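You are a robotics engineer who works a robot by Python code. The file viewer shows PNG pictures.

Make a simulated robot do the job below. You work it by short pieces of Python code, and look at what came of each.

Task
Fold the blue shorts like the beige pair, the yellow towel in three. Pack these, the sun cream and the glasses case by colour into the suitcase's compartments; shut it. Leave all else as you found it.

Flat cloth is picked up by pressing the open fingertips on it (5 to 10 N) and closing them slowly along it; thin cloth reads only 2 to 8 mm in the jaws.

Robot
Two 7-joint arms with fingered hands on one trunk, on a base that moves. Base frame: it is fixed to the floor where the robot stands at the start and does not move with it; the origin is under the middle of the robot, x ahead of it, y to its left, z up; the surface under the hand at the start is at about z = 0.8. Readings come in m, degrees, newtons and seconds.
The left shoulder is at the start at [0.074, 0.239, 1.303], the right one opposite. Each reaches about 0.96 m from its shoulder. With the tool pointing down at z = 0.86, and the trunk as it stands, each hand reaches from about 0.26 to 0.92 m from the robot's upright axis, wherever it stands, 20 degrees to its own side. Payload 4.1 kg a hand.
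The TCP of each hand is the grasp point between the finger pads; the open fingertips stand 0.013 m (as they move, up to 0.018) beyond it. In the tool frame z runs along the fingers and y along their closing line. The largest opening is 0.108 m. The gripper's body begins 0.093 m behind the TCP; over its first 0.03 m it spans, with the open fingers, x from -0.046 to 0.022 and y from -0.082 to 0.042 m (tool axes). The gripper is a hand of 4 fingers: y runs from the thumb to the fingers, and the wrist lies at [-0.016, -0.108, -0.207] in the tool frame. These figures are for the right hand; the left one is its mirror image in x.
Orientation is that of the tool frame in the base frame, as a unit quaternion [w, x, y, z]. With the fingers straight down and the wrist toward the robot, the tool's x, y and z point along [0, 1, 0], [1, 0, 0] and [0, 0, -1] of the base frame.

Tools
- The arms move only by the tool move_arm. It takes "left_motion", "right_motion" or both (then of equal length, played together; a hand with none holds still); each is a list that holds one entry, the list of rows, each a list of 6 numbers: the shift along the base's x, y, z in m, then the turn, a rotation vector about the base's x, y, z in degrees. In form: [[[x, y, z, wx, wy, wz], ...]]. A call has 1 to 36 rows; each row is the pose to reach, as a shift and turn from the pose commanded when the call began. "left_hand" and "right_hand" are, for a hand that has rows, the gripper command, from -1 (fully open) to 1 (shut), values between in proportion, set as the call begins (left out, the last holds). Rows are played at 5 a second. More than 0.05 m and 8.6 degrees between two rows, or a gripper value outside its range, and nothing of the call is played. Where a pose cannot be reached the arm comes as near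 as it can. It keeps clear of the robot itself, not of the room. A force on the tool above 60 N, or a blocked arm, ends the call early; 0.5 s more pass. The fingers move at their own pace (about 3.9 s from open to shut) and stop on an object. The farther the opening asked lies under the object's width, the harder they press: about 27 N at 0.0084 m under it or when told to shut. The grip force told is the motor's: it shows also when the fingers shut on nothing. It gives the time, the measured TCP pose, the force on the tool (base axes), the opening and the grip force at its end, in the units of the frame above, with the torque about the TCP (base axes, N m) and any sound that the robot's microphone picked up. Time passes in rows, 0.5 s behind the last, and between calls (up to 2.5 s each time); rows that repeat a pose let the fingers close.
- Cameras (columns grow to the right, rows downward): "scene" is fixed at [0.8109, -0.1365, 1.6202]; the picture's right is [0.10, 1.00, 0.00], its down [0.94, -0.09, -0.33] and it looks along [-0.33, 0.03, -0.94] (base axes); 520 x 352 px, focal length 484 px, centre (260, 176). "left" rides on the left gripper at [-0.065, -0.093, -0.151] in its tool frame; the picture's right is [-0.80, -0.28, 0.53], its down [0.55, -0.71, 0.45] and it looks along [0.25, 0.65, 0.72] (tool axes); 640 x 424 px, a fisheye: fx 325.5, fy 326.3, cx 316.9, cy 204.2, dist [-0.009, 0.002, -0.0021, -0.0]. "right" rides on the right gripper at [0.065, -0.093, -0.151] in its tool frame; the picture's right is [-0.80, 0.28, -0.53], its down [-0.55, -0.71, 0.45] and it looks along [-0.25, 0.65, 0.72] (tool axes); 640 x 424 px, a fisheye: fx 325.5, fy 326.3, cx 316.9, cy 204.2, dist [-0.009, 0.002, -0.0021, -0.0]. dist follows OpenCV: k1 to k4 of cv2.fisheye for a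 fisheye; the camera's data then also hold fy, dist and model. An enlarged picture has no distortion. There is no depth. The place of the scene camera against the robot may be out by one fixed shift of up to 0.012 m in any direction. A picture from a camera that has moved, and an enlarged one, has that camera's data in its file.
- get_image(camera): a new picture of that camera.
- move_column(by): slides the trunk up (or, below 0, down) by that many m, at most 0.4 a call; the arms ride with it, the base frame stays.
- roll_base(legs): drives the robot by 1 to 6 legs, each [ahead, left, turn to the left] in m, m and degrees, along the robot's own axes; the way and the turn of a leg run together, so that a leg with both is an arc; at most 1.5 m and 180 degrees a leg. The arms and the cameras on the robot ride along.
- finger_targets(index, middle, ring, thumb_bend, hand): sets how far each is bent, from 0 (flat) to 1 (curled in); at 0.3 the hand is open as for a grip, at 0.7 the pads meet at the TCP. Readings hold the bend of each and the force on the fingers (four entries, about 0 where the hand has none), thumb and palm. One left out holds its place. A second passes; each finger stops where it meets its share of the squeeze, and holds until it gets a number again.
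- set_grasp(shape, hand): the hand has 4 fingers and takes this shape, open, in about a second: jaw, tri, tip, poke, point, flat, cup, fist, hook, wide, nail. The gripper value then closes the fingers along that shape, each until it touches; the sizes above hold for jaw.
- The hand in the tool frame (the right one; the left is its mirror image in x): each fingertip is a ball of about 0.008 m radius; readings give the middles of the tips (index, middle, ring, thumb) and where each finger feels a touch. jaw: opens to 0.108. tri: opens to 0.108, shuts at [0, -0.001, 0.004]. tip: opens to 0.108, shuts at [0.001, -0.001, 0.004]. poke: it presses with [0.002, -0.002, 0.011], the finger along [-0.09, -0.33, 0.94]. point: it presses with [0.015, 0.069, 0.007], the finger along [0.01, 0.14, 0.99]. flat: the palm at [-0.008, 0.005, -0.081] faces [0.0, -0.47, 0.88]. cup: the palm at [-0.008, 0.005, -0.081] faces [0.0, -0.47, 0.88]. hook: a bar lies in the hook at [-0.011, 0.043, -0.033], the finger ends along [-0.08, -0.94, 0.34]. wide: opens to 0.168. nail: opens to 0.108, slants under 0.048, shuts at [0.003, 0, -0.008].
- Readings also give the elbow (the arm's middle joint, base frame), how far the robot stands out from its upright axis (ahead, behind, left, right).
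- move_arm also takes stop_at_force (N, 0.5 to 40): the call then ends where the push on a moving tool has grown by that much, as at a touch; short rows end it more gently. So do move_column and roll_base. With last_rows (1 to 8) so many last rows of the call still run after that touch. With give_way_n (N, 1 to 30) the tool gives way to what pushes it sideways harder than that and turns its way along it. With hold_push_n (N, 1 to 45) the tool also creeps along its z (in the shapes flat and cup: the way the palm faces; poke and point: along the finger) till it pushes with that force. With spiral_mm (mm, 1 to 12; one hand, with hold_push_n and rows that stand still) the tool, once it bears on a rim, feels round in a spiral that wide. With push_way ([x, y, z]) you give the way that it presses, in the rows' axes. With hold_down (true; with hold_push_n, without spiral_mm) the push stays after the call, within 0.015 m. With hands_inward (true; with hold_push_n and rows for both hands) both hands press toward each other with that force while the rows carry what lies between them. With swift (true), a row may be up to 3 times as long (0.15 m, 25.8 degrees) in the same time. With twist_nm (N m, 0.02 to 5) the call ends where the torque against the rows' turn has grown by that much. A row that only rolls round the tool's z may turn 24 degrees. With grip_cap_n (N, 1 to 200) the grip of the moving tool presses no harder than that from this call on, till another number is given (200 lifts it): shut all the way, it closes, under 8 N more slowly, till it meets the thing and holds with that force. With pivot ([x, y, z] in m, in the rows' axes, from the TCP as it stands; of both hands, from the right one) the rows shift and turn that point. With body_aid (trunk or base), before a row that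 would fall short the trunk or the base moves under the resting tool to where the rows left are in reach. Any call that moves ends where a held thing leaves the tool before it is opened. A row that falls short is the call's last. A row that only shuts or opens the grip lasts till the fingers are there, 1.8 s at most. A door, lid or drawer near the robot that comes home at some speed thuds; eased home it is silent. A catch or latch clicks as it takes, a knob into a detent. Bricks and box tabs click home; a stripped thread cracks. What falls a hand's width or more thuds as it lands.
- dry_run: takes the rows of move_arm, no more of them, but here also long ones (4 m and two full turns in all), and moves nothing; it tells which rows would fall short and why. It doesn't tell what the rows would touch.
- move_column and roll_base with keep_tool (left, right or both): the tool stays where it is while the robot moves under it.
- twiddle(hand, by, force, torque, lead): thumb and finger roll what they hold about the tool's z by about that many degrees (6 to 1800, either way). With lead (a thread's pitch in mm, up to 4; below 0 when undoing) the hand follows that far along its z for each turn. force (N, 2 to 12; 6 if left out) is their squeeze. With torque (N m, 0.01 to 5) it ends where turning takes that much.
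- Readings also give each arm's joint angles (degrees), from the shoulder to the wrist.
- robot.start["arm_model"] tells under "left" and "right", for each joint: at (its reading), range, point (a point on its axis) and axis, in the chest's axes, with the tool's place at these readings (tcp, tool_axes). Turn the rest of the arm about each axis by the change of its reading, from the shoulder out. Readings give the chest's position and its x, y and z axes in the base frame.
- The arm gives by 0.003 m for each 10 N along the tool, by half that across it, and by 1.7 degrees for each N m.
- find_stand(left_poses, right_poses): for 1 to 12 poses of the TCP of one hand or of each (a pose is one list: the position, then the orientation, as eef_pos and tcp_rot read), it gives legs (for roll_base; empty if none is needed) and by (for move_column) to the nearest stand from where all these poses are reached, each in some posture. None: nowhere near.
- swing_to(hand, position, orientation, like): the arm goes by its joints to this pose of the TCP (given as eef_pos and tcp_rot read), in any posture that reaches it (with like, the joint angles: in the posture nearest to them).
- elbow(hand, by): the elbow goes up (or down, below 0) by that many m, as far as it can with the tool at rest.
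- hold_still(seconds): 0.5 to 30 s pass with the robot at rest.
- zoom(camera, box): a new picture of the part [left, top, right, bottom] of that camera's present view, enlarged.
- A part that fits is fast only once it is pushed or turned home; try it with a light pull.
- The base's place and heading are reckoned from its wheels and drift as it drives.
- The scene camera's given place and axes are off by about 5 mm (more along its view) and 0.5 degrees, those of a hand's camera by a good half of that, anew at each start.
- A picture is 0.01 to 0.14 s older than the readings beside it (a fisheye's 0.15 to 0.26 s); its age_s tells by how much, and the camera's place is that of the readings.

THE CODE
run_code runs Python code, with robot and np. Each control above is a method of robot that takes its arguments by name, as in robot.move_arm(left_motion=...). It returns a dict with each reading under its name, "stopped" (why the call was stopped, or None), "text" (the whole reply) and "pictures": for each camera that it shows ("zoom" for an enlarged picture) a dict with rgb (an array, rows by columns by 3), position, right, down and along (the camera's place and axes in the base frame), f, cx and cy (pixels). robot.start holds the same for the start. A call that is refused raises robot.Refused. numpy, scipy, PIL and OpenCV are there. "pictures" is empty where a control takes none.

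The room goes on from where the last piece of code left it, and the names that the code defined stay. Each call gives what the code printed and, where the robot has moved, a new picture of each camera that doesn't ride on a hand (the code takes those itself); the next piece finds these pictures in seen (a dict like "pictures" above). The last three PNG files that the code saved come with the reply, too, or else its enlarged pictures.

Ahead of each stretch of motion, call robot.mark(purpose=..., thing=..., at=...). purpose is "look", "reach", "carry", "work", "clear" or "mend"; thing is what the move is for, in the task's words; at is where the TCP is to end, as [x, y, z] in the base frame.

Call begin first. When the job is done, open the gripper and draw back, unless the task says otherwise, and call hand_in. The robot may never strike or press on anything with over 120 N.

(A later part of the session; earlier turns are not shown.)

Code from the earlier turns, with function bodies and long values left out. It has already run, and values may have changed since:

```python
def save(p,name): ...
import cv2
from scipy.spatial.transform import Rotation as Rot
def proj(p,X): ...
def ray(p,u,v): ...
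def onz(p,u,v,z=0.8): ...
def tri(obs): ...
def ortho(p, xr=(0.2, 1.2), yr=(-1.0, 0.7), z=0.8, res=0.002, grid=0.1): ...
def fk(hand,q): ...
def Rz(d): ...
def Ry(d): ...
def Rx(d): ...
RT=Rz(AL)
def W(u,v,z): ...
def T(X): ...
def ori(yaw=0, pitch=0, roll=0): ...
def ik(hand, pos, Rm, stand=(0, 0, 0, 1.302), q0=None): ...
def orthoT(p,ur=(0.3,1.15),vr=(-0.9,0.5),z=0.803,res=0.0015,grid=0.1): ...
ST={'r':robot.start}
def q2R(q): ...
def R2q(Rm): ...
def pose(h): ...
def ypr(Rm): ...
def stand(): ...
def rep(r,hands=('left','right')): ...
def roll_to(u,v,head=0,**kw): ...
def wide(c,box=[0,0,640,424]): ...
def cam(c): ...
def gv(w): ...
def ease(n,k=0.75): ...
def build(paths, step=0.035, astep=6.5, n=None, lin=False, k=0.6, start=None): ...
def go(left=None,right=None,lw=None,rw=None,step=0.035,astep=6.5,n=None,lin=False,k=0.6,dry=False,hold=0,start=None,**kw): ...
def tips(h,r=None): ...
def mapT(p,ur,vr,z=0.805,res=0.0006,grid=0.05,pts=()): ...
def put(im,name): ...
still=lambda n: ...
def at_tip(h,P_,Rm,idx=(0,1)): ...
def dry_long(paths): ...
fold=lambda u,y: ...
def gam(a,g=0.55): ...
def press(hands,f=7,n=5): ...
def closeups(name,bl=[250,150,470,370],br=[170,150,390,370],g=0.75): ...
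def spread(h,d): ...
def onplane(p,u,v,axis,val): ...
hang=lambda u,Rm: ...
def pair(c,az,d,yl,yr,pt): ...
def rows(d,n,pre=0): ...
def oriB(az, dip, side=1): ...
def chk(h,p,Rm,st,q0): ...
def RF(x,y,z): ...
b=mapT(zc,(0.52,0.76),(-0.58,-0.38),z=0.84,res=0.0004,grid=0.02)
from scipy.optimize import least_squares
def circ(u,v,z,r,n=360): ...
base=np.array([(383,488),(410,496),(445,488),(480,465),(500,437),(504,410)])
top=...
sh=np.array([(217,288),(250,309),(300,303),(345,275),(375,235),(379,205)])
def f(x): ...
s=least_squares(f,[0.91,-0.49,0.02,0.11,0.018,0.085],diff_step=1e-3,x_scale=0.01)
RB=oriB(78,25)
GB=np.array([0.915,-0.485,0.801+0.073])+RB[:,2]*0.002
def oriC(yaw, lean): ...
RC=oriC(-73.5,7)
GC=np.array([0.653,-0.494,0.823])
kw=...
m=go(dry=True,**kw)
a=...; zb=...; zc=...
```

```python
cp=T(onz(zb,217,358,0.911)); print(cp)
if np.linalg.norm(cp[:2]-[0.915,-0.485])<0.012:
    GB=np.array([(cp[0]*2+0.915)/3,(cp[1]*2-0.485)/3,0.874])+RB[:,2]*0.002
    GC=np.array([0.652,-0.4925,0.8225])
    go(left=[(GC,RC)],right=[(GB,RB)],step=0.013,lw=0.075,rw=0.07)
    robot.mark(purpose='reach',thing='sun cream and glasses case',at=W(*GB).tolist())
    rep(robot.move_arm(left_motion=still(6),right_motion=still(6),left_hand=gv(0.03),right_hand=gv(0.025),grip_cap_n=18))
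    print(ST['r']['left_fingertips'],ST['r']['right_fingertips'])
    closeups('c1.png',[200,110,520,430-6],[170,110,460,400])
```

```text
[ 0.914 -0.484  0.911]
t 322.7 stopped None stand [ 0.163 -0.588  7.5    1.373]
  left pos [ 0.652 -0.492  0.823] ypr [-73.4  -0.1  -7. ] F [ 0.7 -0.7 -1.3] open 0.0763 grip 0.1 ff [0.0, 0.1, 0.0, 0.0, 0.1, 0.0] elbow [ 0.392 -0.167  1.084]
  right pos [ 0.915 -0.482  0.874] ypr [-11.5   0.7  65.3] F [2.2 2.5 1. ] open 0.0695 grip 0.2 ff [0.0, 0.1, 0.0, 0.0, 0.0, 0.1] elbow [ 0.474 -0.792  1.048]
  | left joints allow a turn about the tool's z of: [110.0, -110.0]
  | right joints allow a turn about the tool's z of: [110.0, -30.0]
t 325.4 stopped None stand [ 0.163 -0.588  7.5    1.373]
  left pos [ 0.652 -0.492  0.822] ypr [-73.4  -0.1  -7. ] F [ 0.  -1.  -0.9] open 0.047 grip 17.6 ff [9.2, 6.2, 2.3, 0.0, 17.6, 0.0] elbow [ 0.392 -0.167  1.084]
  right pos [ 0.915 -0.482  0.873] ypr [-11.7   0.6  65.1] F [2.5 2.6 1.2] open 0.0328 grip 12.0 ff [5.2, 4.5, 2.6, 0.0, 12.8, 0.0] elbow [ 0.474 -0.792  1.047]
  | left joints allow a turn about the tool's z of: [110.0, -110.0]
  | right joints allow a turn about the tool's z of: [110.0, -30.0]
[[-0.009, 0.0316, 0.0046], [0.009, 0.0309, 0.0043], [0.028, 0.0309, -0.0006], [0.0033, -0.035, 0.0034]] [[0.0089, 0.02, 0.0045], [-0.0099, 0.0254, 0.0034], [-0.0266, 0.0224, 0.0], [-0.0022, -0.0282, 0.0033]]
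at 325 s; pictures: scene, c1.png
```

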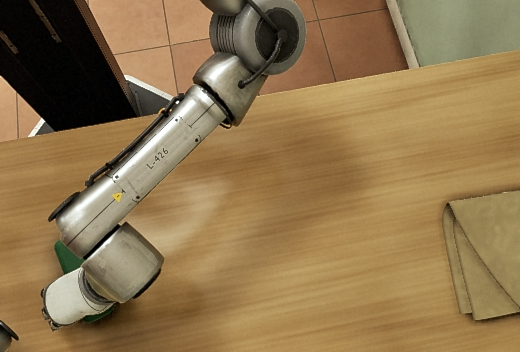

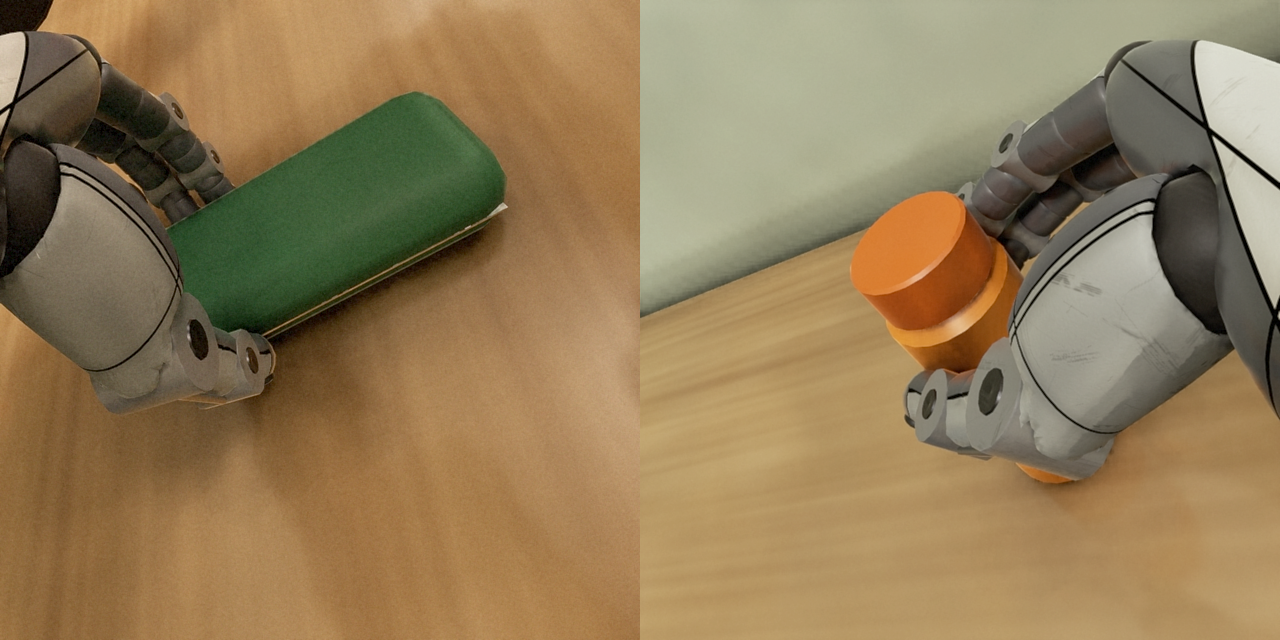

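```python
hd=stand()[2]
pL,RL0=pose('left'); pR,RR0=pose('right')
# held things in the tool frames
BOT_T=dict(base=RR0.T@(np.array([0.914,-0.484,0.801])-pR),axis=RR0.T@np.array([0,0,1.]))
ca=np.array([np.cos(np.radians(16.5)),np.sin(np.radians(16.5)),0])
CASE_T=dict(c=RL0.T@(np.array([0.623,-0.5015,0.8185])-pL),axis=RL0.T@ca,up=RL0.T@np.array([0,0,1.]))
print(BOT_T,CASE_T)
robot.mark(purpose='carry',thing='sun cream and glasses case',at=W(0.66,-1.51,1.0).tolist())
kw=dict(left=[(pL+[0,0,0.05],RL0),(pL+[0.0,0.025,0.12],oriC(-70,3)),(RF(0.52,0.15,0.99),oriC(hd-70,-3)),(RF(0.54,0.16,1.01),oriC(hd-66,-8))],
        right=[(pR+[-0.003,-0.005,0.05],RR0),(pR+[-0.04,-0.06,0.11],oriB(98,42)),(RF(0.63,-0.10,1.0),oriB(148,68)),(RF(0.54,-0.14,1.0),oriB(hd+198,88))],step=0.025,astep=6.5)
m=go(dry=True,**kw)
```

```text
{'base': array([-0.067, -0.001,  0.029]), 'axis': array([ 0.907,  0.005, -0.42 ])} {'c': array([-0.03 ,  0.   ,  0.007]), 'axis': array([ 0.993,  0.002, -0.122]), 'up': array([-0.122, -0.002, -0.993])}
27 rows; every row is in reach
left fingertips at the last pose, as now bent (base frame): [[0.722, -0.32, 1.005], [0.736, -0.309, 1.007], [0.751, -0.298, 1.014], [0.692, -0.26, 1.007]]
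right fingertips at the last pose, as now bent (base frame): [[0.76, -0.569, 0.996], [0.773, -0.557, 0.996], [0.789, -0.549, 0.999], [0.794, -0.605, 0.997]]
at 325 s; pictures: scene
```

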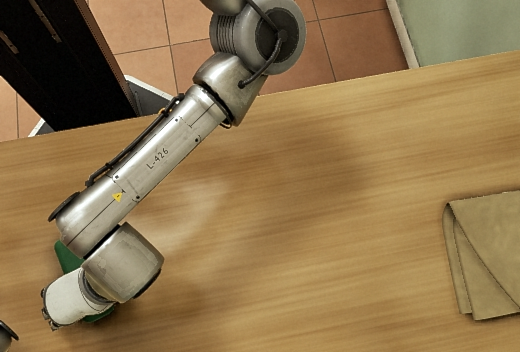

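```python
go(lw=0,rw=0,**kw)
print(ST['r']['left_fingertips'],ST['r']['right_fingertips'])
put(gam(np.hstack([cam('left')['rgb'],cam('right')['rgb']]),0.8),'c.png')
```

```text
t 331.3 stopped None stand [ 0.163 -0.588  7.5    1.371]
  left pos [ 0.678 -0.359  1.01 ] ypr [-58.6   0.2   7.7] F [-0.7  1.  -1.7] open 0.0468 grip 17.8 ff [9.3, 6.1, 2.3, 0.0, 17.7, 0.0] elbow [ 0.349 -0.057  1.154]
  right pos [ 0.717 -0.657  1.001] ypr [115.4   0.1   2.4] F [-1.2  0.5  0.3] open 0.0322 grip 18.0 ff [7.3, 5.3, 3.1, 0.0, 16.3, 0.0] elbow [ 0.64  -0.952  1.435]
  | left joints allow a turn about the tool's z of: [240.0, -130.0]
  | right joints allow a turn about the tool's z of: [180.0, -360.0]
[[-0.009, 0.0316, 0.0046], [0.0095, 0.031, 0.0038], [0.028, 0.0309, -0.0006], [0.0033, -0.035, 0.0034]] [[0.0085, 0.0206, 0.0046], [-0.0109, 0.0233, 0.004], [-0.0266, 0.0224, 0.0], [-0.0026, -0.0268, 0.0032]]
at 331 s; pictures: scene, c.png
```

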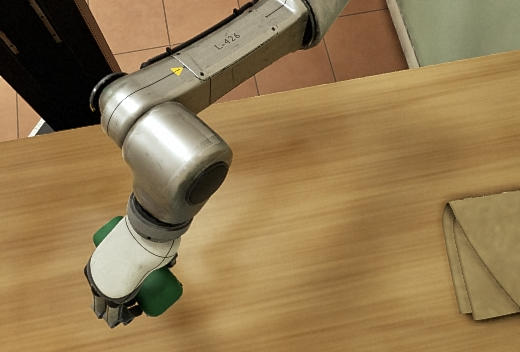

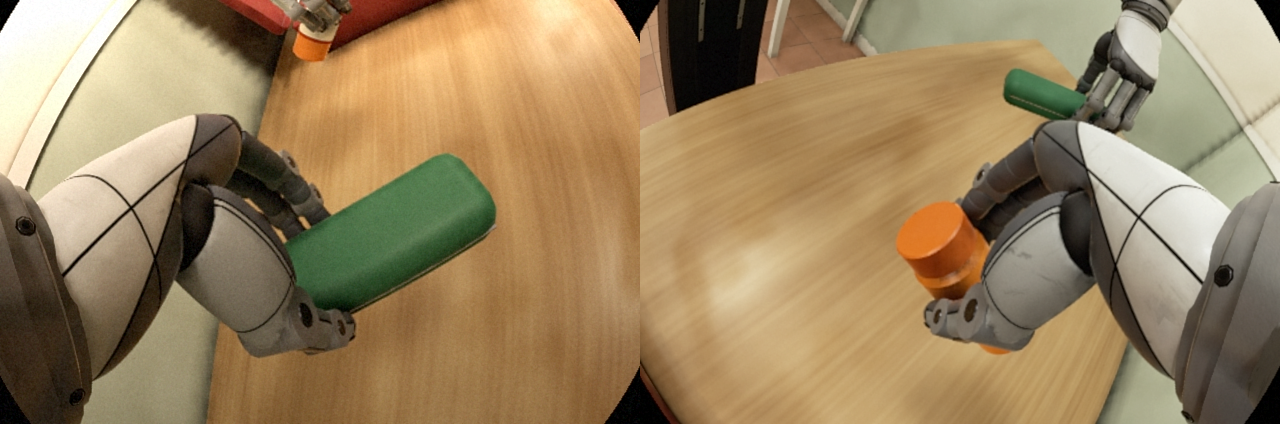

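```python
r=ST['r']; qL=np.array(r['left_joint angles']); qR=np.array(r['right_joint angles']); print(qL,qR,r['stands out'])
def leanv(Rm,deg):  # lean the hand's top toward +v by deg
    return Rot.from_rotvec([-np.radians(deg),0,0]).as_matrix()@Rm
for st in [(0.16,-1.12,-30,1.371),(0.16,-1.15,-22,1.371),(0.16,-1.15,-25,1.371),(0.16,-1.15,-25,1.33)]:
    print(st)
    chk('right',(0.66,-1.505,0.865),leanv(oriB(182,92),15),st,qR)
    chk('left',(0.885,-1.50,0.88),oriC(-88,-20),st,qL)
z=robot.zoom(camera='right',box=[0,0,260,200])['pictures']['zoom']; put(gam(z['rgb'],0.7),'a.png')
c=cam('right'); print(T(onz(c,134,55,0.0)),T(onz(c,208,41,0.0)),T(onz(c,398,40,0.801)))
```

```text
[ 27.   49.4 -40.9 126.8  52.  -65.7  -5.1] [  90.7   51.2 -129.7   93.1  -12.3   35.9   67.4] [0.64, 0.29, 0.58, 0.51]
(0.16, -1.12, -30, 1.371)
   right [ 0.66  -1.505  0.865] err 0.0 0.0 q [  82.   23. -136.   56.  -13.   42.   61.] margin 11 2 elbow [ 0.43 -1.59  1.32] wrist [ 0.67 -1.56  1.09]
   left [ 0.885 -1.5    0.88 ] err 0.0 0.0 q [ 57.  10. -59.  42.  50. -34. -22.] margin 33 1 elbow [ 0.63 -1.13  1.18] wrist [ 0.83 -1.39  1.08]
(0.16, -1.15, -22, 1.371)
   right [ 0.66  -1.505  0.865] err 0.0 0.0 q [  82.   32. -136.   69.  -15.   33.   64.] margin 11 2 elbow [ 0.46 -1.63  1.34] wrist [ 0.67 -1.56  1.09]
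   left [ 0.885 -1.5    0.88 ] err 0.0 0.0 q [ 64.   1. -67.  30.  66. -29. -33.] margin 24 1 elbow [ 0.6  -1.16  1.2 ] wrist [ 0.83 -1.39  1.08]
(0.16, -1.15, -25, 1.371)
   right [ 0.66  -1.505  0.865] err 0.0 0.0 q [  83.   28. -136.   66.  -14.   35.   64.] margin 11 2 elbow [ 0.45 -1.62  1.34] wrist [ 0.67 -1.56  1.09]
   left [ 0.885 -1.5    0.88 ] err 0.0 0.0 q [ 58.   7. -61.  41.  53. -33. -25.] margin 30 1 elbow [ 0.62 -1.14  1.18] wrist [ 0.83 -1.39  1.08]
(0.16, -1.15, -25, 1.33)
   right [ 0.66  -1.505  0.865] err 0.0 0.0 q [  87.   31. -136.   71.  -15.   35.   66.] margin 11 2 elbow [ 0.45 -1.63  1.33] wrist [ 0.67 -1.56  1.09]
   left [ 0.885 -1.5    0.88 ] err 0.0 0.0 q [ 58.  11. -59.  51.  49. -39. -20.] margin 34 1 elbow [ 0.63 -1.12  1.14] wrist [ 0.83 -1.39  1.08]
[-0.651 -0.061  0.   ] [-0.659  0.452  0.   ] [0.319 0.432 0.801]
at 331 s; pictures: a.png
```

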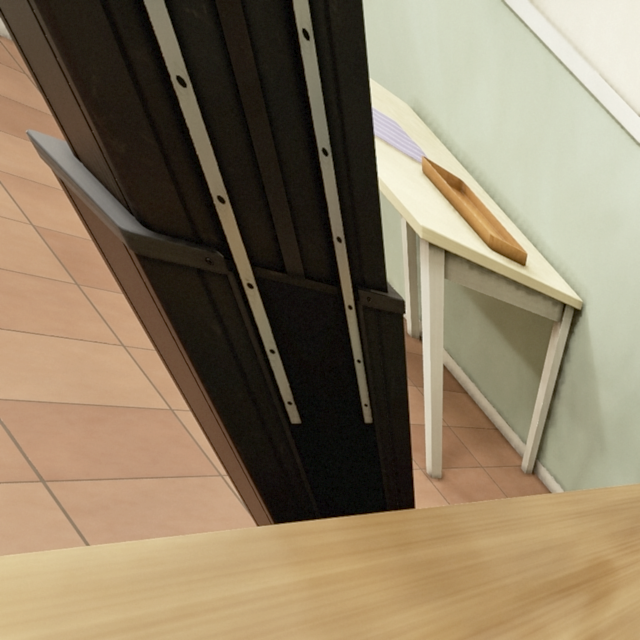

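```python
roll_to(0.155,-1.125,-27)
pl=wide('left'); pr=wide('right')
a=mapT(pl,(0.50,1.0),(-1.62,-1.38),z=0.87,res=0.0006,grid=0.02); b=mapT(pr,(0.50,1.0),(-1.62,-1.38),z=0.87,res=0.0006,grid=0.02)
c=mapT(pr,(0.50,1.0),(-1.62,-1.38),z=0.90,res=0.0006,grid=0.02)
put(gam(np.hstack([a,b,c]),0.65),'m.png')
put(gam(np.hstack([cam('left')['rgb'],cam('right')['rgb']]),0.7),'c.png')
```

```text
t 335.2 stopped None stand [  0.165  -1.155 -25.4     1.371]
  left pos [ 0.718 -1.239  1.01 ] ypr [-91.6   0.1   7.9] F [ 0.1  0.2 -2. ] open 0.0463 grip 18.0 ff [8.7, 6.0, 2.4, 0.0, 17.3, 0.1] elbow [ 0.606 -0.806  1.154]
  right pos [ 0.59  -1.51   1.001] ypr [82.7 -0.   2.1] F [-0.7 -0.4 -0.3] open 0.032 grip 18.1 ff [7.2, 5.5, 2.9, 0.0, 17.0, 0.1] elbow [ 0.364 -1.716  1.435]
at 335 s; pictures: scene, m.png, c.png
```

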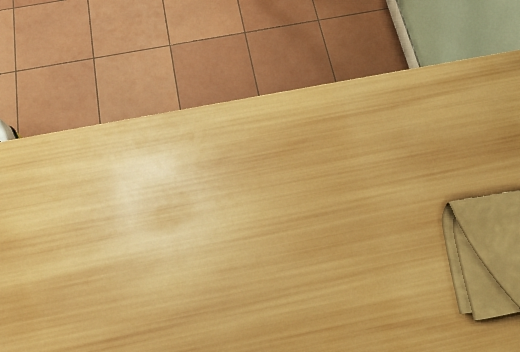

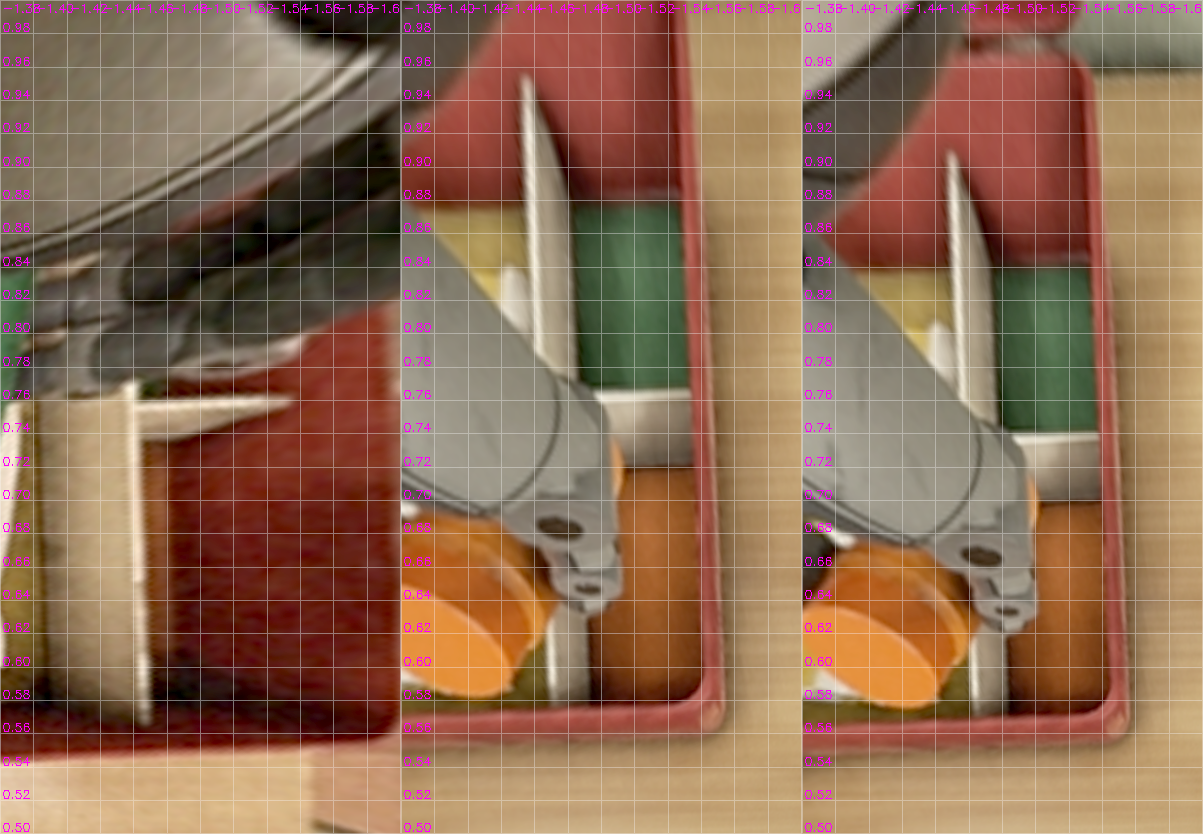

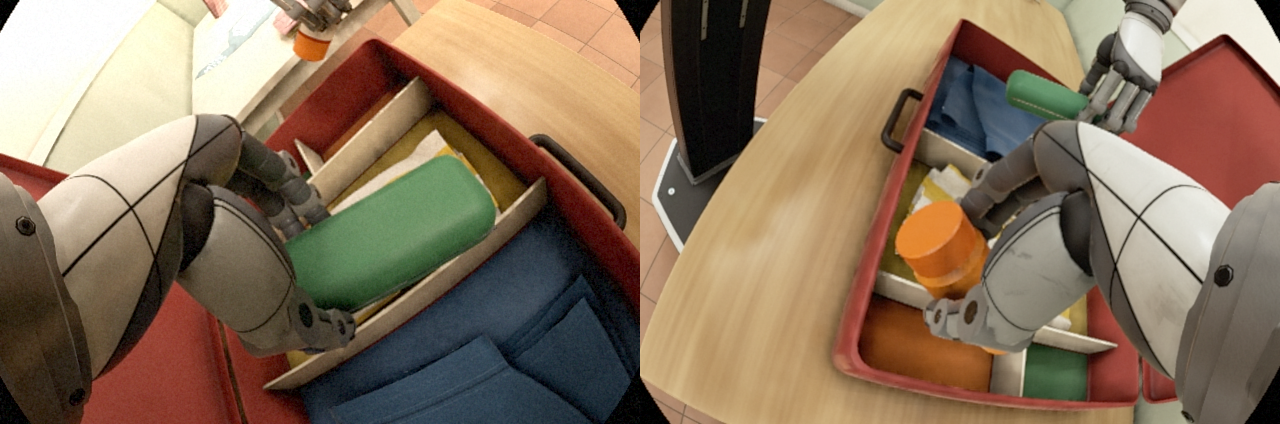

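```python
def toolmap(h,p,x0,yr=(-0.08,0.08),zr=(-0.10,0.04),res=0.0003):
    pos,Rm=pose(h); ys=np.arange(yr[0],yr[1],res); zs=np.arange(zr[0],zr[1],res); Y,Z=np.meshgrid(ys,zs)
    Pt=pos+np.stack([np.full_like(Y,x0),Y,Z],-1)@Rm.T
    uv=proj(p,Pt@RT.T).astype(np.float32); im=cv2.remap(p['rgb'],uv[...,0],uv[...,1],cv2.INTER_LINEAR); im=gam(im,0.65).copy()
    for y in np.arange(-0.08,0.081,0.01):
        c=int((y-yr[0])/res); cv2.line(im,(c,0),(c,im.shape[0]),(0,255,255) if abs(y)<1e-6 else (200,200,200),1)
    for z in np.arange(-0.10,0.041,0.01):
        c=int((z-zr[0])/res); cv2.line(im,(0,c),(im.shape[1],c),(0,255,255) if abs(z)<1e-6 else (200,200,200),1)
    return im
zr_=robot.zoom(camera='right',box=[210,100,480,370])['pictures']['zoom']; zl_=robot.zoom(camera='left',box=[140,100,410,370])['pictures']['zoom']
put(np.vstack([np.hstack([toolmap('right',zr_,0.007),toolmap('right',zr_,0.018)]),np.hstack([toolmap('left',zl_,-0.007),toolmap('left',zl_,-0.018)])]),'a.png')
```

```text
at 335 s; pictures: a.png
```

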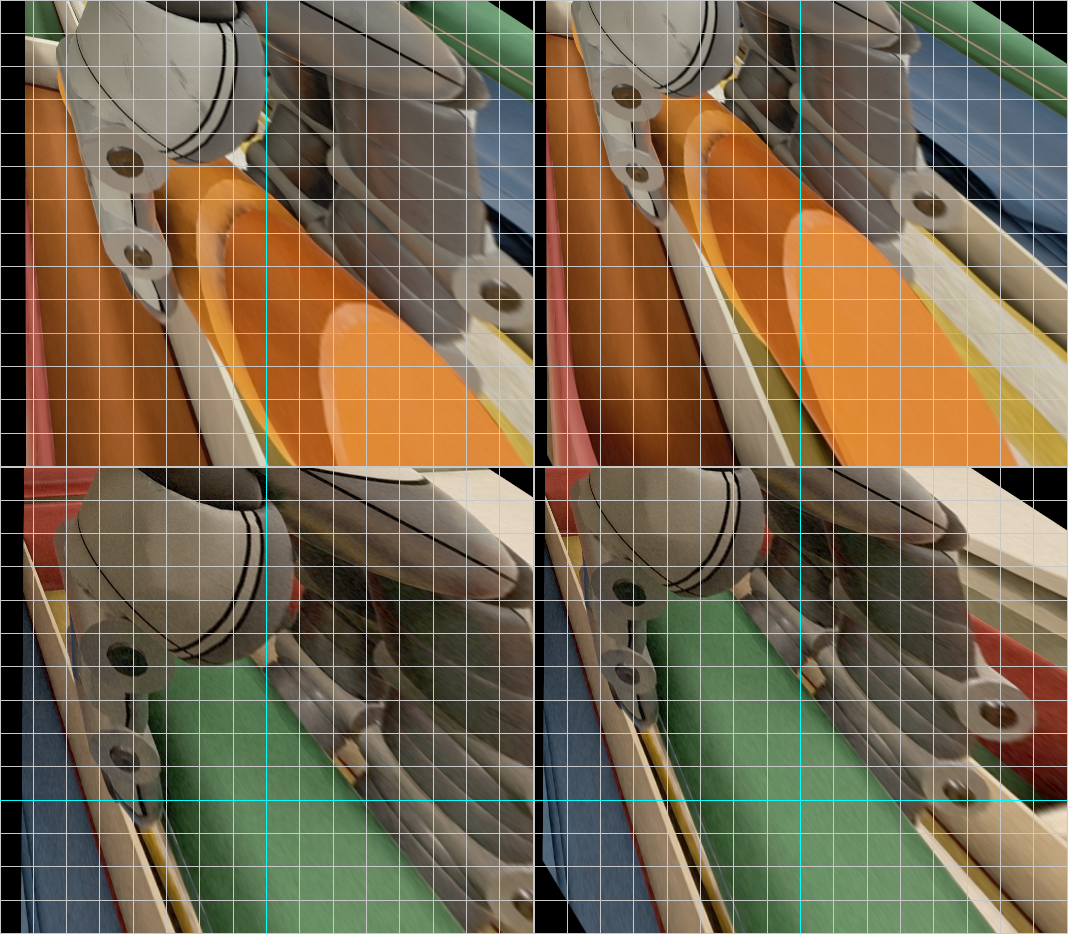

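```python
def handpts(h,yt,yth):
    sx=1 if h=='right' else -1; P_=[]
    def chain(a):
        for (p,r),(q,s) in zip(a[:-1],a[1:]):
            for t in np.linspace(0,1,5): P_.append((np.array(p)*(1-t)+np.array(q)*t,r*(1-t)+s*t))
    for x,dz in ((0.009,0),(-0.010,0),(-0.028,-0.004)):
        chain([((sx*x,yt,0.004+dz),0.008),((sx*x,yt+0.0105,-0.013+dz),0.009),((sx*x,yt+0.020,-0.036+dz),0.010),((sx*x,0.036,-0.08),0.012)])
    chain([((sx*-0.003,-yth,0.003),0.008),((sx*-0.003,-yth-0.007,-0.015),0.0105),((sx*-0.004,-max(yth+0.008,0.04),-0.045),0.012),((sx*-0.004,-0.045,-0.07),0.014)])
    return np.array([p for p,r in P_]),np.array([r for p,r in P_])
vw=lambda u:-1.561+(u-0.66)*0.038
vd=lambda u:-1.470+(u-0.66)*0.040
def clear(h,pos,Rm,yt,yth):
    P_,r_=handpts(h,yt,yth); X=pos+P_@Rm.T
    dw=np.hypot(np.maximum(X[:,1]-vw(X[:,0]),0),np.maximum(X[:,2]-0.90,0))-r_
    dd=np.hypot(np.maximum(np.maximum(vd(X[:,0])-X[:,1],X[:,1]-vd(X[:,0])-0.005),0),np.maximum(X[:,2]-0.87,0))-r_
    return dw.min(),dd.min()
print('bottle')
for dip in (100,106,112,118):
  for be in (0,8,16):
    Rm=leanv(oriB(182,dip),be); ax=Rm@BOT_T['axis']; b=Rm@BOT_T['base']; low=b[2]-0.021*np.sqrt(1-ax[2]**2); z=0.809-low
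    best=max(((min(clear('right',np.array([0.668,v,z]),Rm,0.030,0.032)),v) for v in np.arange(-1.53,-1.49,0.001)))
    print(dip,be,'z',round(z,4),'clear',round(best[0],4),'v',round(best[1],3),'com',round(z+(b+ax*0.052)[2],3),'base',(np.array([0.668,best[1],z])+b).round(3))
print('case')
for ln in (-18,-22,-26,-30):
  for be in (0,8,16):
    Rm=leanv(oriC(-88,ln),be); ax=Rm@CASE_T['axis']; up=Rm@CASE_T['up']; sd=np.cross(up,ax); c=Rm@CASE_T['c']; rr=0.010
    low=c[2]-abs(ax[2])*(0.0745-rr)-abs(up[2])*(0.0175-rr)-abs(sd[2])*(0.026-rr)-rr; z=0.809-low
    best=max(((min(clear('left',np.array([0.885,v,z]),Rm,0.036,0.037)),v) for v in np.arange(-1.52,-1.47,0.001)))
    print(ln,be,'z',round(z,4),'clear',round(best[0],4),'v',round(best[1],3),'com',round(z+c[2],3),'near end',(np.array([0.885,best[1],z])+c-ax*0.0745).round(3))
```

```text
bottle
100 0 z 0.8459 clear -0.0034 v -1.49 com 0.843 base [ 0.738 -1.489  0.829]
100 8 z 0.8459 clear -0.0043 v -1.49 com 0.843 base [ 0.738 -1.491  0.829]
100 16 z 0.8456 clear -0.0059 v -1.49 com 0.843 base [ 0.738 -1.493  0.829]
106 0 z 0.8389 clear -0.0034 v -1.49 com 0.838 base [ 0.74  -1.489  0.83 ]
106 8 z 0.839 clear -0.0044 v -1.49 com 0.838 base [ 0.74 -1.49  0.83]
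106 16 z 0.8389 clear -0.0062 v -1.49 com 0.838 base [ 0.74  -1.491  0.83 ]
112 0 z 0.8315 clear -0.0034 v -1.49 com 0.833 base [ 0.74  -1.489  0.83 ]
112 8 z 0.8317 clear -0.0045 v -1.49 com 0.833 base [ 0.74  -1.489  0.83 ]
112 16 z 0.8319 clear -0.0064 v -1.49 com 0.833 base [ 0.74  -1.489  0.83 ]
118 0 z 0.824 clear -0.0034 v -1.49 com 0.827 base [ 0.74  -1.489  0.83 ]
118 8 z 0.8242 clear -0.0046 v -1.49 com 0.827 base [ 0.74  -1.488  0.83 ]
118 16 z 0.8246 clear -0.0066 v -1.49 com 0.828 base [ 0.74  -1.487  0.83 ]
case
-18 0 z 0.8693 clear 0.015 v -1.47 com 0.853 near end [ 0.792 -1.474  0.822]
-18 8 z 0.8706 clear 0.0144 v -1.47 com 0.855 near end [ 0.792 -1.48   0.824]
-18 16 z 0.8709 clear 0.013 v -1.47 com 0.856 near end [ 0.792 -1.487  0.826]
-22 0 z 0.8749 clear 0.0152 v -1.47 com 0.857 near end [ 0.795 -1.473  0.821]
-22 8 z 0.8761 clear 0.0144 v -1.47 com 0.858 near end [ 0.795 -1.481  0.823]
-22 16 z 0.8762 clear 0.0131 v -1.47 com 0.859 near end [ 0.795 -1.488  0.825]
-26 0 z 0.8801 clear 0.0166 v -1.47 com 0.86 near end [ 0.799 -1.473  0.82 ]
-26 8 z 0.8813 clear 0.015 v -1.47 com 0.862 near end [ 0.799 -1.482  0.822]
-26 16 z 0.8813 clear 0.0132 v -1.47 com 0.863 near end [ 0.799 -1.49   0.824]
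-30 0 z 0.8851 clear 0.0189 v -1.47 com 0.864 near end [ 0.804 -1.473  0.819]
-30 8 z 0.8863 clear 0.0166 v -1.47 com 0.865 near end [ 0.804 -1.482  0.821]
-30 16 z 0.8862 clear 0.0138 v -1.47 com 0.866 near end [ 0.804 -1.491  0.823]
at 335 s; pictures: none, as the robot has not moved
```

```python
print('bottle')
for dip in (80,74,68,62):
  for be in (0,8,16):
    Rm=leanv(oriB(182,dip),be); ax=Rm@BOT_T['axis']; b=Rm@BOT_T['base']; low=b[2]-0.021*np.sqrt(1-ax[2]**2); z=0.809-low
    best=max(((min(clear('right',np.array([0.668,v,z]),Rm,0.030,0.032)),v) for v in np.arange(-1.53,-1.50,0.001)))
    print(dip,be,'z',round(z,4),'clear',round(best[0],4),'v',round(best[1],3),'com',round(z+(b+ax*0.052)[2],3),'base',(np.array([0.668,best[1],z])+b).round(3))
print('case')
for ln in (-18,-22,-26,-30):
  for be in (0,8,16):
    Rm=leanv(oriC(-88,ln),be); ax=Rm@CASE_T['axis']; up=Rm@CASE_T['up']; sd=np.cross(up,ax); c=Rm@CASE_T['c']; rr=0.010
    low=c[2]-abs(ax[2])*(0.0745-rr)-abs(up[2])*(0.0175-rr)-abs(sd[2])*(0.026-rr)-rr; z=0.809-low
    o=[(v,np.round(clear('left',np.array([0.885,v,z]),Rm,0.036,0.037),4).tolist()) for v in (-1.490,-1.494,-1.498,-1.502)]
    print(ln,be,'z',round(z,4),o,'com',round(z+c[2],3),'near end',(np.array([0.885,-1.494,z])+c-ax*0.0745).round(3))
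print(vd(0.8),vd(0.885),vd(0.93),vw(0.8),vw(0.885))
```

```text
bottle
80 0 z 0.8659 clear -0.0034 v -1.513 com 0.856 base [ 0.729 -1.512  0.826]
80 8 z 0.8657 clear -0.0035 v -1.517 com 0.856 base [ 0.729 -1.522  0.826]
80 16 z 0.8649 clear -0.0053 v -1.521 com 0.855 base [ 0.729 -1.531  0.826]
74 0 z 0.8707 clear -0.0021 v -1.512 com 0.859 base [ 0.724 -1.511  0.825]
74 8 z 0.8704 clear -0.0029 v -1.516 com 0.859 base [ 0.724 -1.522  0.825]
74 16 z 0.8695 clear -0.0038 v -1.52 com 0.858 base [ 0.724 -1.532  0.825]
68 0 z 0.8748 clear -0.0019 v -1.511 com 0.861 base [ 0.719 -1.51   0.823]
68 8 z 0.8745 clear -0.0027 v -1.516 com 0.861 base [ 0.719 -1.523  0.823]
68 16 z 0.8735 clear -0.0037 v -1.519 com 0.861 base [ 0.719 -1.533  0.824]
62 0 z 0.8782 clear -0.0017 v -1.512 com 0.863 base [ 0.713 -1.512  0.822]
62 8 z 0.8778 clear -0.0026 v -1.515 com 0.863 base [ 0.713 -1.522  0.822]
62 16 z 0.8768 clear -0.0034 v -1.519 com 0.862 base [ 0.713 -1.534  0.822]
case
-18 0 z 0.8693 [(-1.49, [-0.0035, -0.005]), (-1.494, [-0.0074, -0.008]), (-1.498, [-0.0092, -0.008]), (-1.502, [-0.0098, -0.0058])] com 0.853 near end [ 0.792 -1.498  0.822]
-18 8 z 0.8706 [(-1.49, [0.0038, -0.0056]), (-1.494, [0.0, -0.008]), (-1.498, [-0.0034, -0.0086]), (-1.502, [-0.0069, -0.0077])] com 0.855 near end [ 0.792 -1.504  0.824]
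-18 16 z 0.8709 [(-1.49, [0.01, -0.007]), (-1.494, [0.0062, -0.0086]), (-1.498, [0.0024, -0.0093]), (-1.502, [-0.0016, -0.0099])] com 0.856 near end [ 0.792 -1.511  0.826]
-22 0 z 0.8749 [(-1.49, [-0.0019, -0.0036]), (-1.494, [-0.0049, -0.0048]), (-1.498, [-0.0089, -0.0048]), (-1.502, [-0.0098, -0.0029])] com 0.857 near end [ 0.795 -1.497  0.821]
-22 8 z 0.8761 [(-1.49, [0.0051, -0.0056]), (-1.494, [0.0012, -0.008]), (-1.498, [-0.0026, -0.0074]), (-1.502, [-0.006, -0.0047])] com 0.858 near end [ 0.795 -1.505  0.823]
-22 16 z 0.8762 [(-1.49, [0.0104, -0.0069]), (-1.494, [0.0065, -0.0086]), (-1.498, [0.0026, -0.0086]), (-1.502, [-0.0012, -0.0077])] com 0.859 near end [ 0.795 -1.512  0.825]
-26 0 z 0.8801 [(-1.49, [-0.0003, 0.0012]), (-1.494, [-0.0038, 0.0007]), (-1.498, [-0.0063, 0.0007]), (-1.502, [-0.0095, 0.0016])] com 0.86 near end [ 0.799 -1.497  0.82 ]
-26 8 z 0.8813 [(-1.49, [0.0061, -0.0026]), (-1.494, [0.0026, -0.0032]), (-1.498, [-0.0013, -0.0032]), (-1.502, [-0.0053, -0.0014])] com 0.862 near end [ 0.799 -1.506  0.822]
-26 16 z 0.8813 [(-1.49, [0.011, -0.0068]), (-1.494, [0.007, -0.008]), (-1.498, [0.003, -0.0062]), (-1.502, [-0.0009, -0.0042])] com 0.863 near end [ 0.799 -1.514  0.824]
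-30 0 z 0.8851 [(-1.49, [0.0014, 0.0063]), (-1.494, [-0.0021, 0.006]), (-1.498, [-0.0058, 0.006]), (-1.502, [-0.0077, 0.0065])] com 0.864 near end [ 0.804 -1.497  0.819]
-30 8 z 0.8863 [(-1.49, [0.0072, 0.0023]), (-1.494, [0.0034, 0.002]), (-1.498, [-0.0002, 0.002]), (-1.502, [-0.0036, 0.003])] com 0.865 near end [ 0.804 -1.506  0.821]
-30 16 z 0.8862 [(-1.49, [0.0114, -0.003]), (-1.494, [0.0076, -0.0031]), (-1.498, [0.0039, -0.0028]), (-1.502, [0.0005, -0.0005])] com 0.866 near end [ 0.804 -1.515  0.823]
-1.4644 -1.461 -1.4592 -1.55568 -1.5524499999999999
at 335 s; pictures: none, as the robot has not moved
```

```python
RP=leanv(oriB(182,70),2); PB=np.array([0.666,-1.5125,0.8735])
robot.mark(purpose='carry',thing='sun cream',at=W(*PB).tolist())
go(right=[((0.65,-1.512,0.985),leanv(oriB(180,76),1)),(PB+[0,0,0.045],RP)],step=0.018,astep=4)
pl=wide('left'); pr=wide('right')
b=mapT(pr,(0.53,0.83),(-1.60,-1.42),z=0.87,res=0.0004,grid=0.02,pts=tips('right')); c=mapT(pr,(0.53,0.83),(-1.60,-1.42),z=0.90,res=0.0004,grid=0.02,pts=tips('right'))
z=robot.zoom(camera='left',box=[270,10,440,180])['pictures']['zoom']
put(np.hstack([gam(b,0.7)[:640],gam(c,0.7)[:640],gam(z['rgb'],0.7)]),'m.png')
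put(gam(np.hstack([cam('left')['rgb'],cam('right')['rgb']]),0.7),'c.png')
```

```text
t 337.8 stopped None stand [  0.165  -1.155 -25.4     1.371]
  right pos [ 0.667 -1.512  0.918] ypr [91.1 -2.3 20.3] F [-0.4 -0.2 -0.3] open 0.0328 grip 18.2 ff [6.5, 5.7, 2.8, 0.1, 16.2, 0.0] elbow [ 0.459 -1.595  1.277]
  | right joints allow a turn about the tool's z of: [80.0, -10.0]
at 338 s; pictures: scene, m.png, c.png
```

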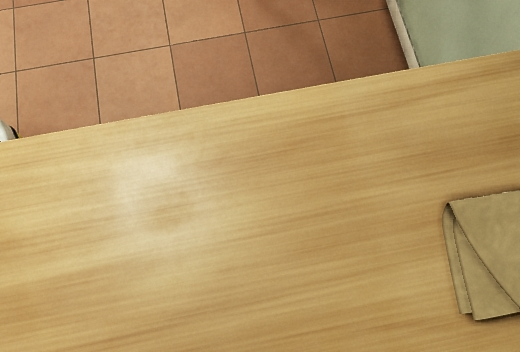

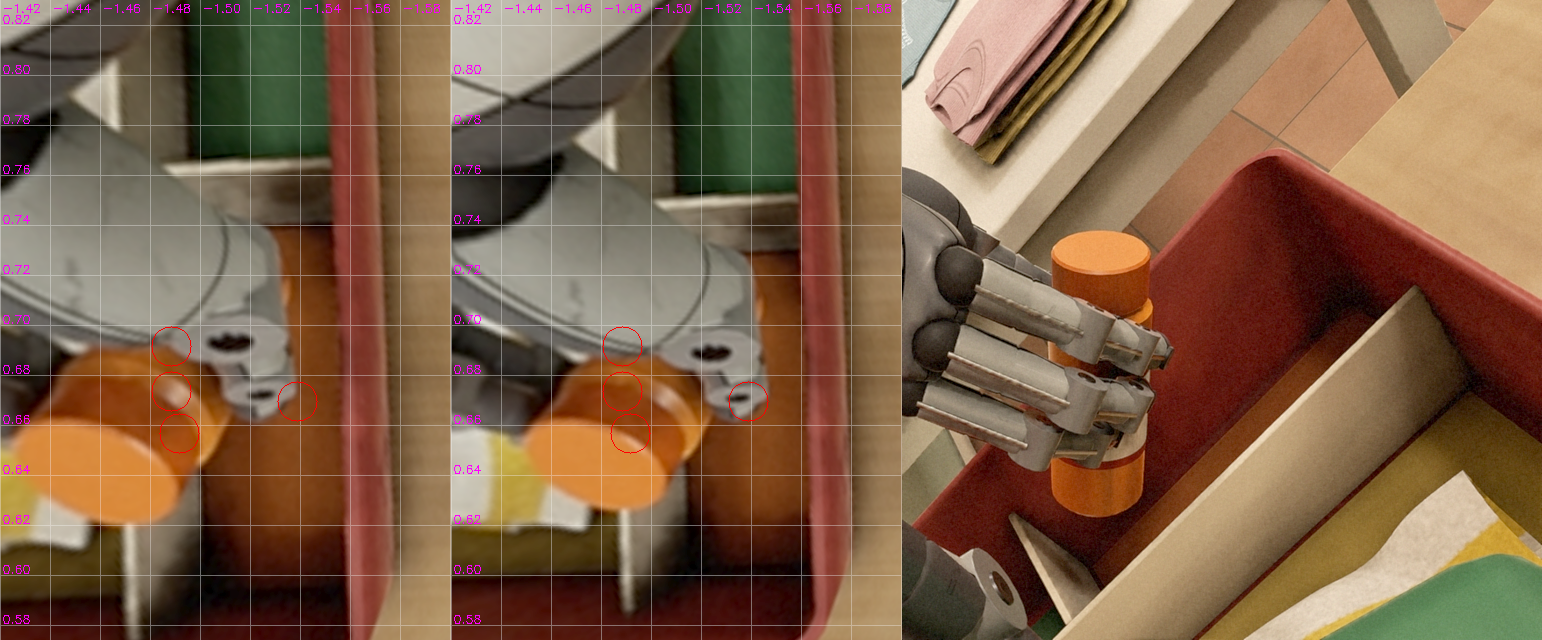

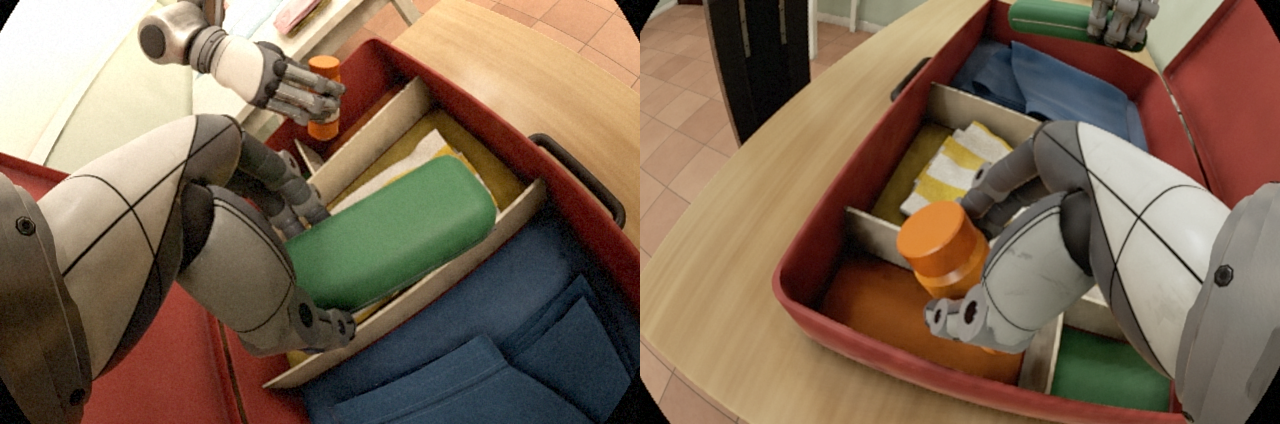

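```python
go(right=[((0.666,-1.513,0.866),RP)],step=0.006,k=0.3,stop_at_force=5)
print(tips('right'))
z=robot.zoom(camera='left',box=[270,10,440,180])['pictures']['zoom']; z2=robot.zoom(camera='right',box=[170,130,460,420])['pictures']['zoom']
put(gam(np.hstack([z['rgb'],z2['rgb']]),0.7),'m.png')
```

```text
t 340.7 stopped stopped in row 10 (right hand): the force on the tool changed by as much as was asked; the commanded pose now lies on the row's line, as far along as the tool got stand [  0.165  -1.155 -25.4     1.371]
  right pos [ 0.668 -1.514  0.87 ] ypr [91.3 -2.2 19.9] F [-0.9 -0.   1.4] open 0.0326 grip 17.8 ff [6.4, 5.9, 3.3, 0.0, 15.9, 0.0] elbow [ 0.453 -1.545  1.204]
  | right joints allow a turn about the tool's z of: [0.0, 0.0]
  | stopped in row 10 (right hand): the force on the tool changed by as much as was asked; the commanded pose now lies on the row's line, as far along as the tool got
[[ 0.657 -1.494  0.869]
 [ 0.674 -1.491  0.862]
 [ 0.692 -1.491  0.86 ]
 [ 0.669 -1.541  0.868]]
at 341 s; pictures: scene, m.png
```

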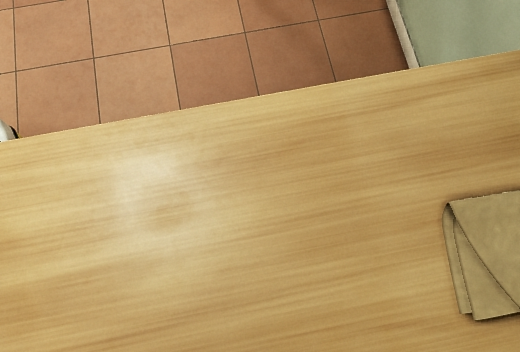

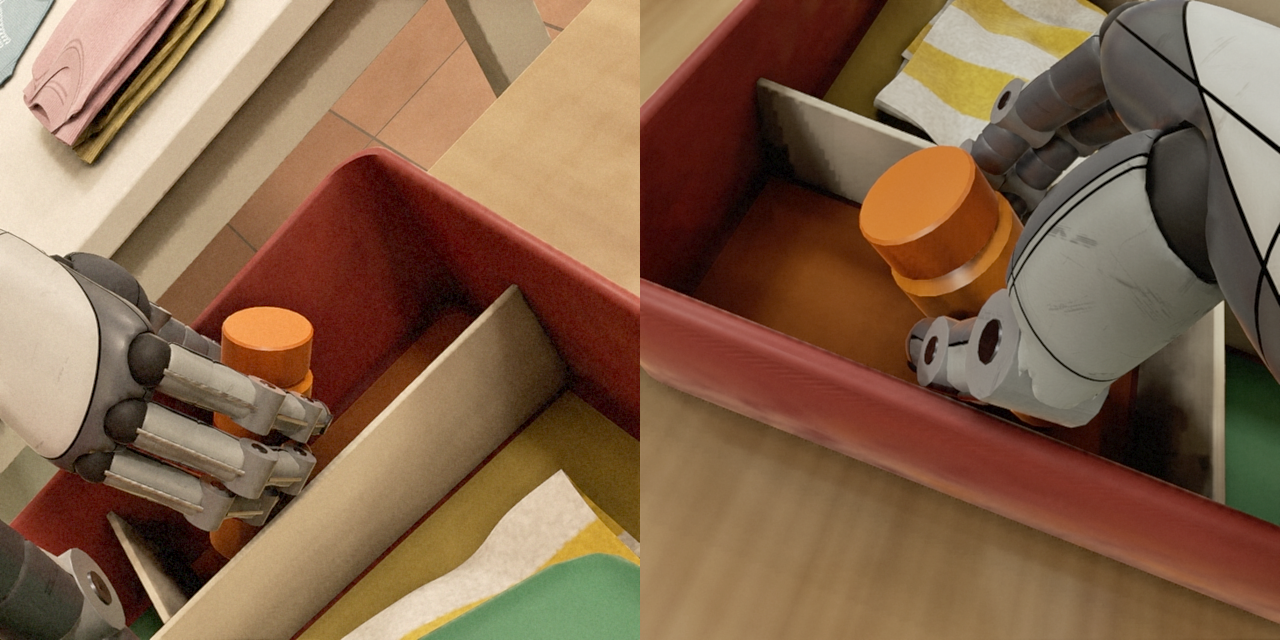

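```python
robot.mark(purpose='clear',thing='sun cream',at=W(0.668,-1.514,0.872).tolist())
rep(robot.move_arm(right_motion=[[[0,0,0.001,0,0,0],[0,0,0.002,0,0,0],[0,0,0.002,0,0,0]]],right_hand=gv(0.047)),['right'])
z=robot.zoom(camera='left',box=[270,10,440,180])['pictures']['zoom']; z2=robot.zoom(camera='right',box=[170,130,460,420])['pictures']['zoom']
put(gam(np.hstack([z['rgb'],z2['rgb']]),0.7),'m.png')
```

```text
t 341.9 stopped None stand [  0.165  -1.155 -25.4     1.371]
  right pos [ 0.668 -1.513  0.872] ypr [91.5 -1.9 19.8] F [-0.4  3.   2.2] open 0.045 grip 0.0 ff [0.0, 1.4, 0.9, 0.0, 5.6, 0.0] elbow [ 0.455 -1.55   1.213]
  | right joints allow a turn about the tool's z of: [80.0, 0.0]
at 342 s; pictures: scene, m.png
```

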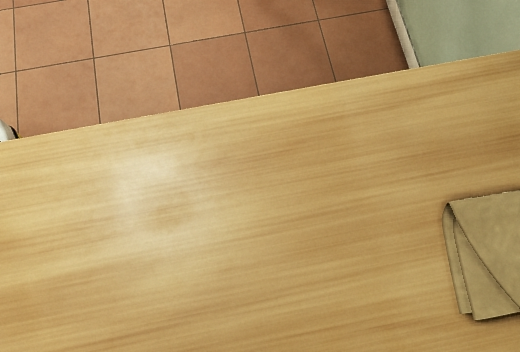

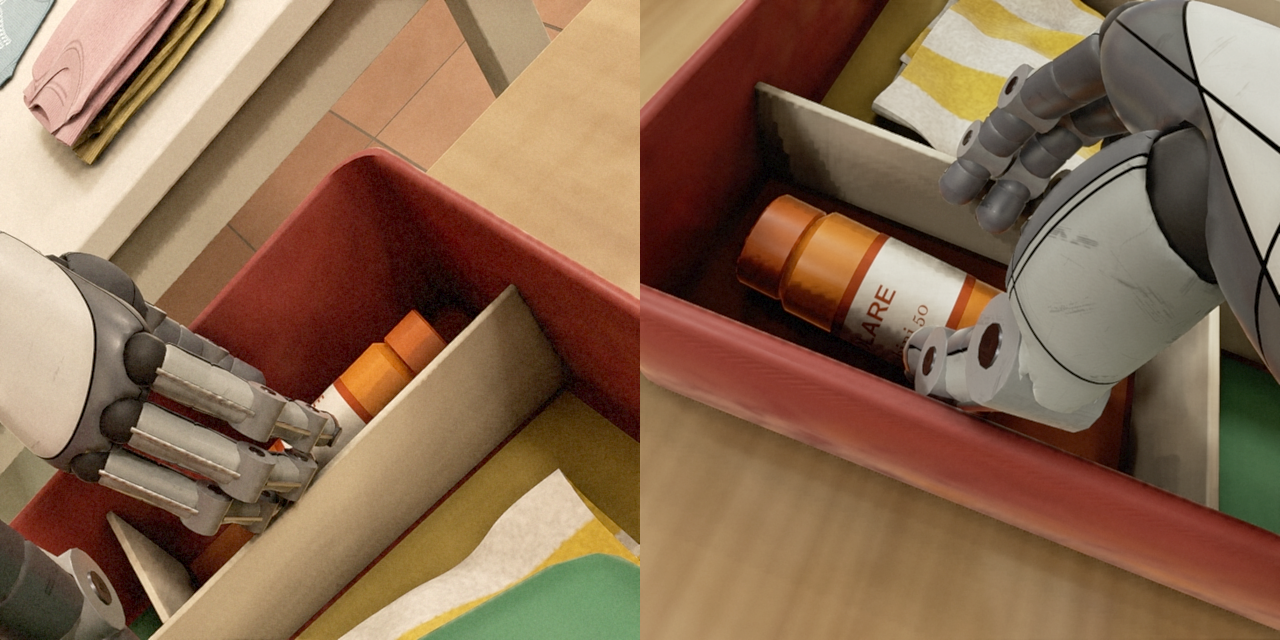

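```python
RG=leanv(oriC(-88,-29),8); PG=np.array([0.868,-1.496,0.885])
robot.mark(purpose='carry',thing='glasses case',at=W(*PG).tolist())
pL,RL0=pose('left')
kw=dict(right=[((0.668,-1.5115,0.905),RP),((0.63,-1.55,0.98),oriB(182,78)),((0.575,-1.61,1.02),oriB(180,84)),((0.56,-1.63,1.03),oriB(180,85))],
        left=[(pL+[0.005,-0.008,0],RL0),((0.79,-1.37,1.005),leanv(oriC(-89,-19),4)),((0.862,-1.49,0.975),RG),(PG+[0,0,0.045],RG)],step=0.025,astep=5)
m=go(dry=True,**kw)
if 'every row is in reach' in robot.dry_run(**m)['text']:
    go(rw=0.04,**kw)
    pl=wide('left'); pr=wide('right')
    b=mapT(pl,(0.70,0.99),(-1.60,-1.42),z=0.87,res=0.00045,grid=0.02,pts=tips('left')); c=mapT(pl,(0.70,0.99),(-1.60,-1.42),z=0.90,res=0.00045,grid=0.02,pts=tips('left'))
    put(np.hstack([gam(b,0.7)[:640],gam(c,0.7)[:640]]),'m.png')
    put(gam(np.hstack([cam('left')['rgb'],cam('right')['rgb']]),0.7),'c.png')
```

```text
16 rows; every row is in reach
left fingertips at the last pose, as now bent (base frame): [[1.01, -1.436, 0.926], [1.027, -1.433, 0.935], [1.039, -1.429, 0.947], [1.011, -1.369, 0.924]]
right fingertips at the last pose, as now bent (base frame): [[0.703, -1.538, 1.027], [0.722, -1.537, 1.026], [0.74, -1.535, 1.028], [0.721, -1.598, 1.028]]
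t 343.1 stopped stopped in row 3 (right hand): the held thing left the tool; the commanded pose is now the measured one stand [  0.165  -1.155 -25.4     1.371]
  left pos [ 0.724 -1.248  1.01 ] ypr [-91.6   0.1   7.9] F [-0.   1.  -2.3] open 0.0461 grip 18.1 ff [9.3, 5.8, 2.6, 0.0, 17.8, 0.1] elbow [ 0.611 -0.816  1.153]
  right pos [ 0.665 -1.512  0.908] ypr [90.9 -2.2 19.9] F [-0.2 -0.4  0.3] open 0.0356 grip 0.1 ff [0.0, 0.0, 0.0, 0.1, 0.1, 0.0] elbow [ 0.456 -1.594  1.267]
  | left joints allow a turn about the tool's z of: [240.0, -130.0]
  | right joints allow a turn about the tool's z of: [80.0, -10.0]
  | stopped in row 3 (right hand): the held thing left the tool; the commanded pose is now the measured one
at 343 s; pictures: scene, m.png, c.png
```

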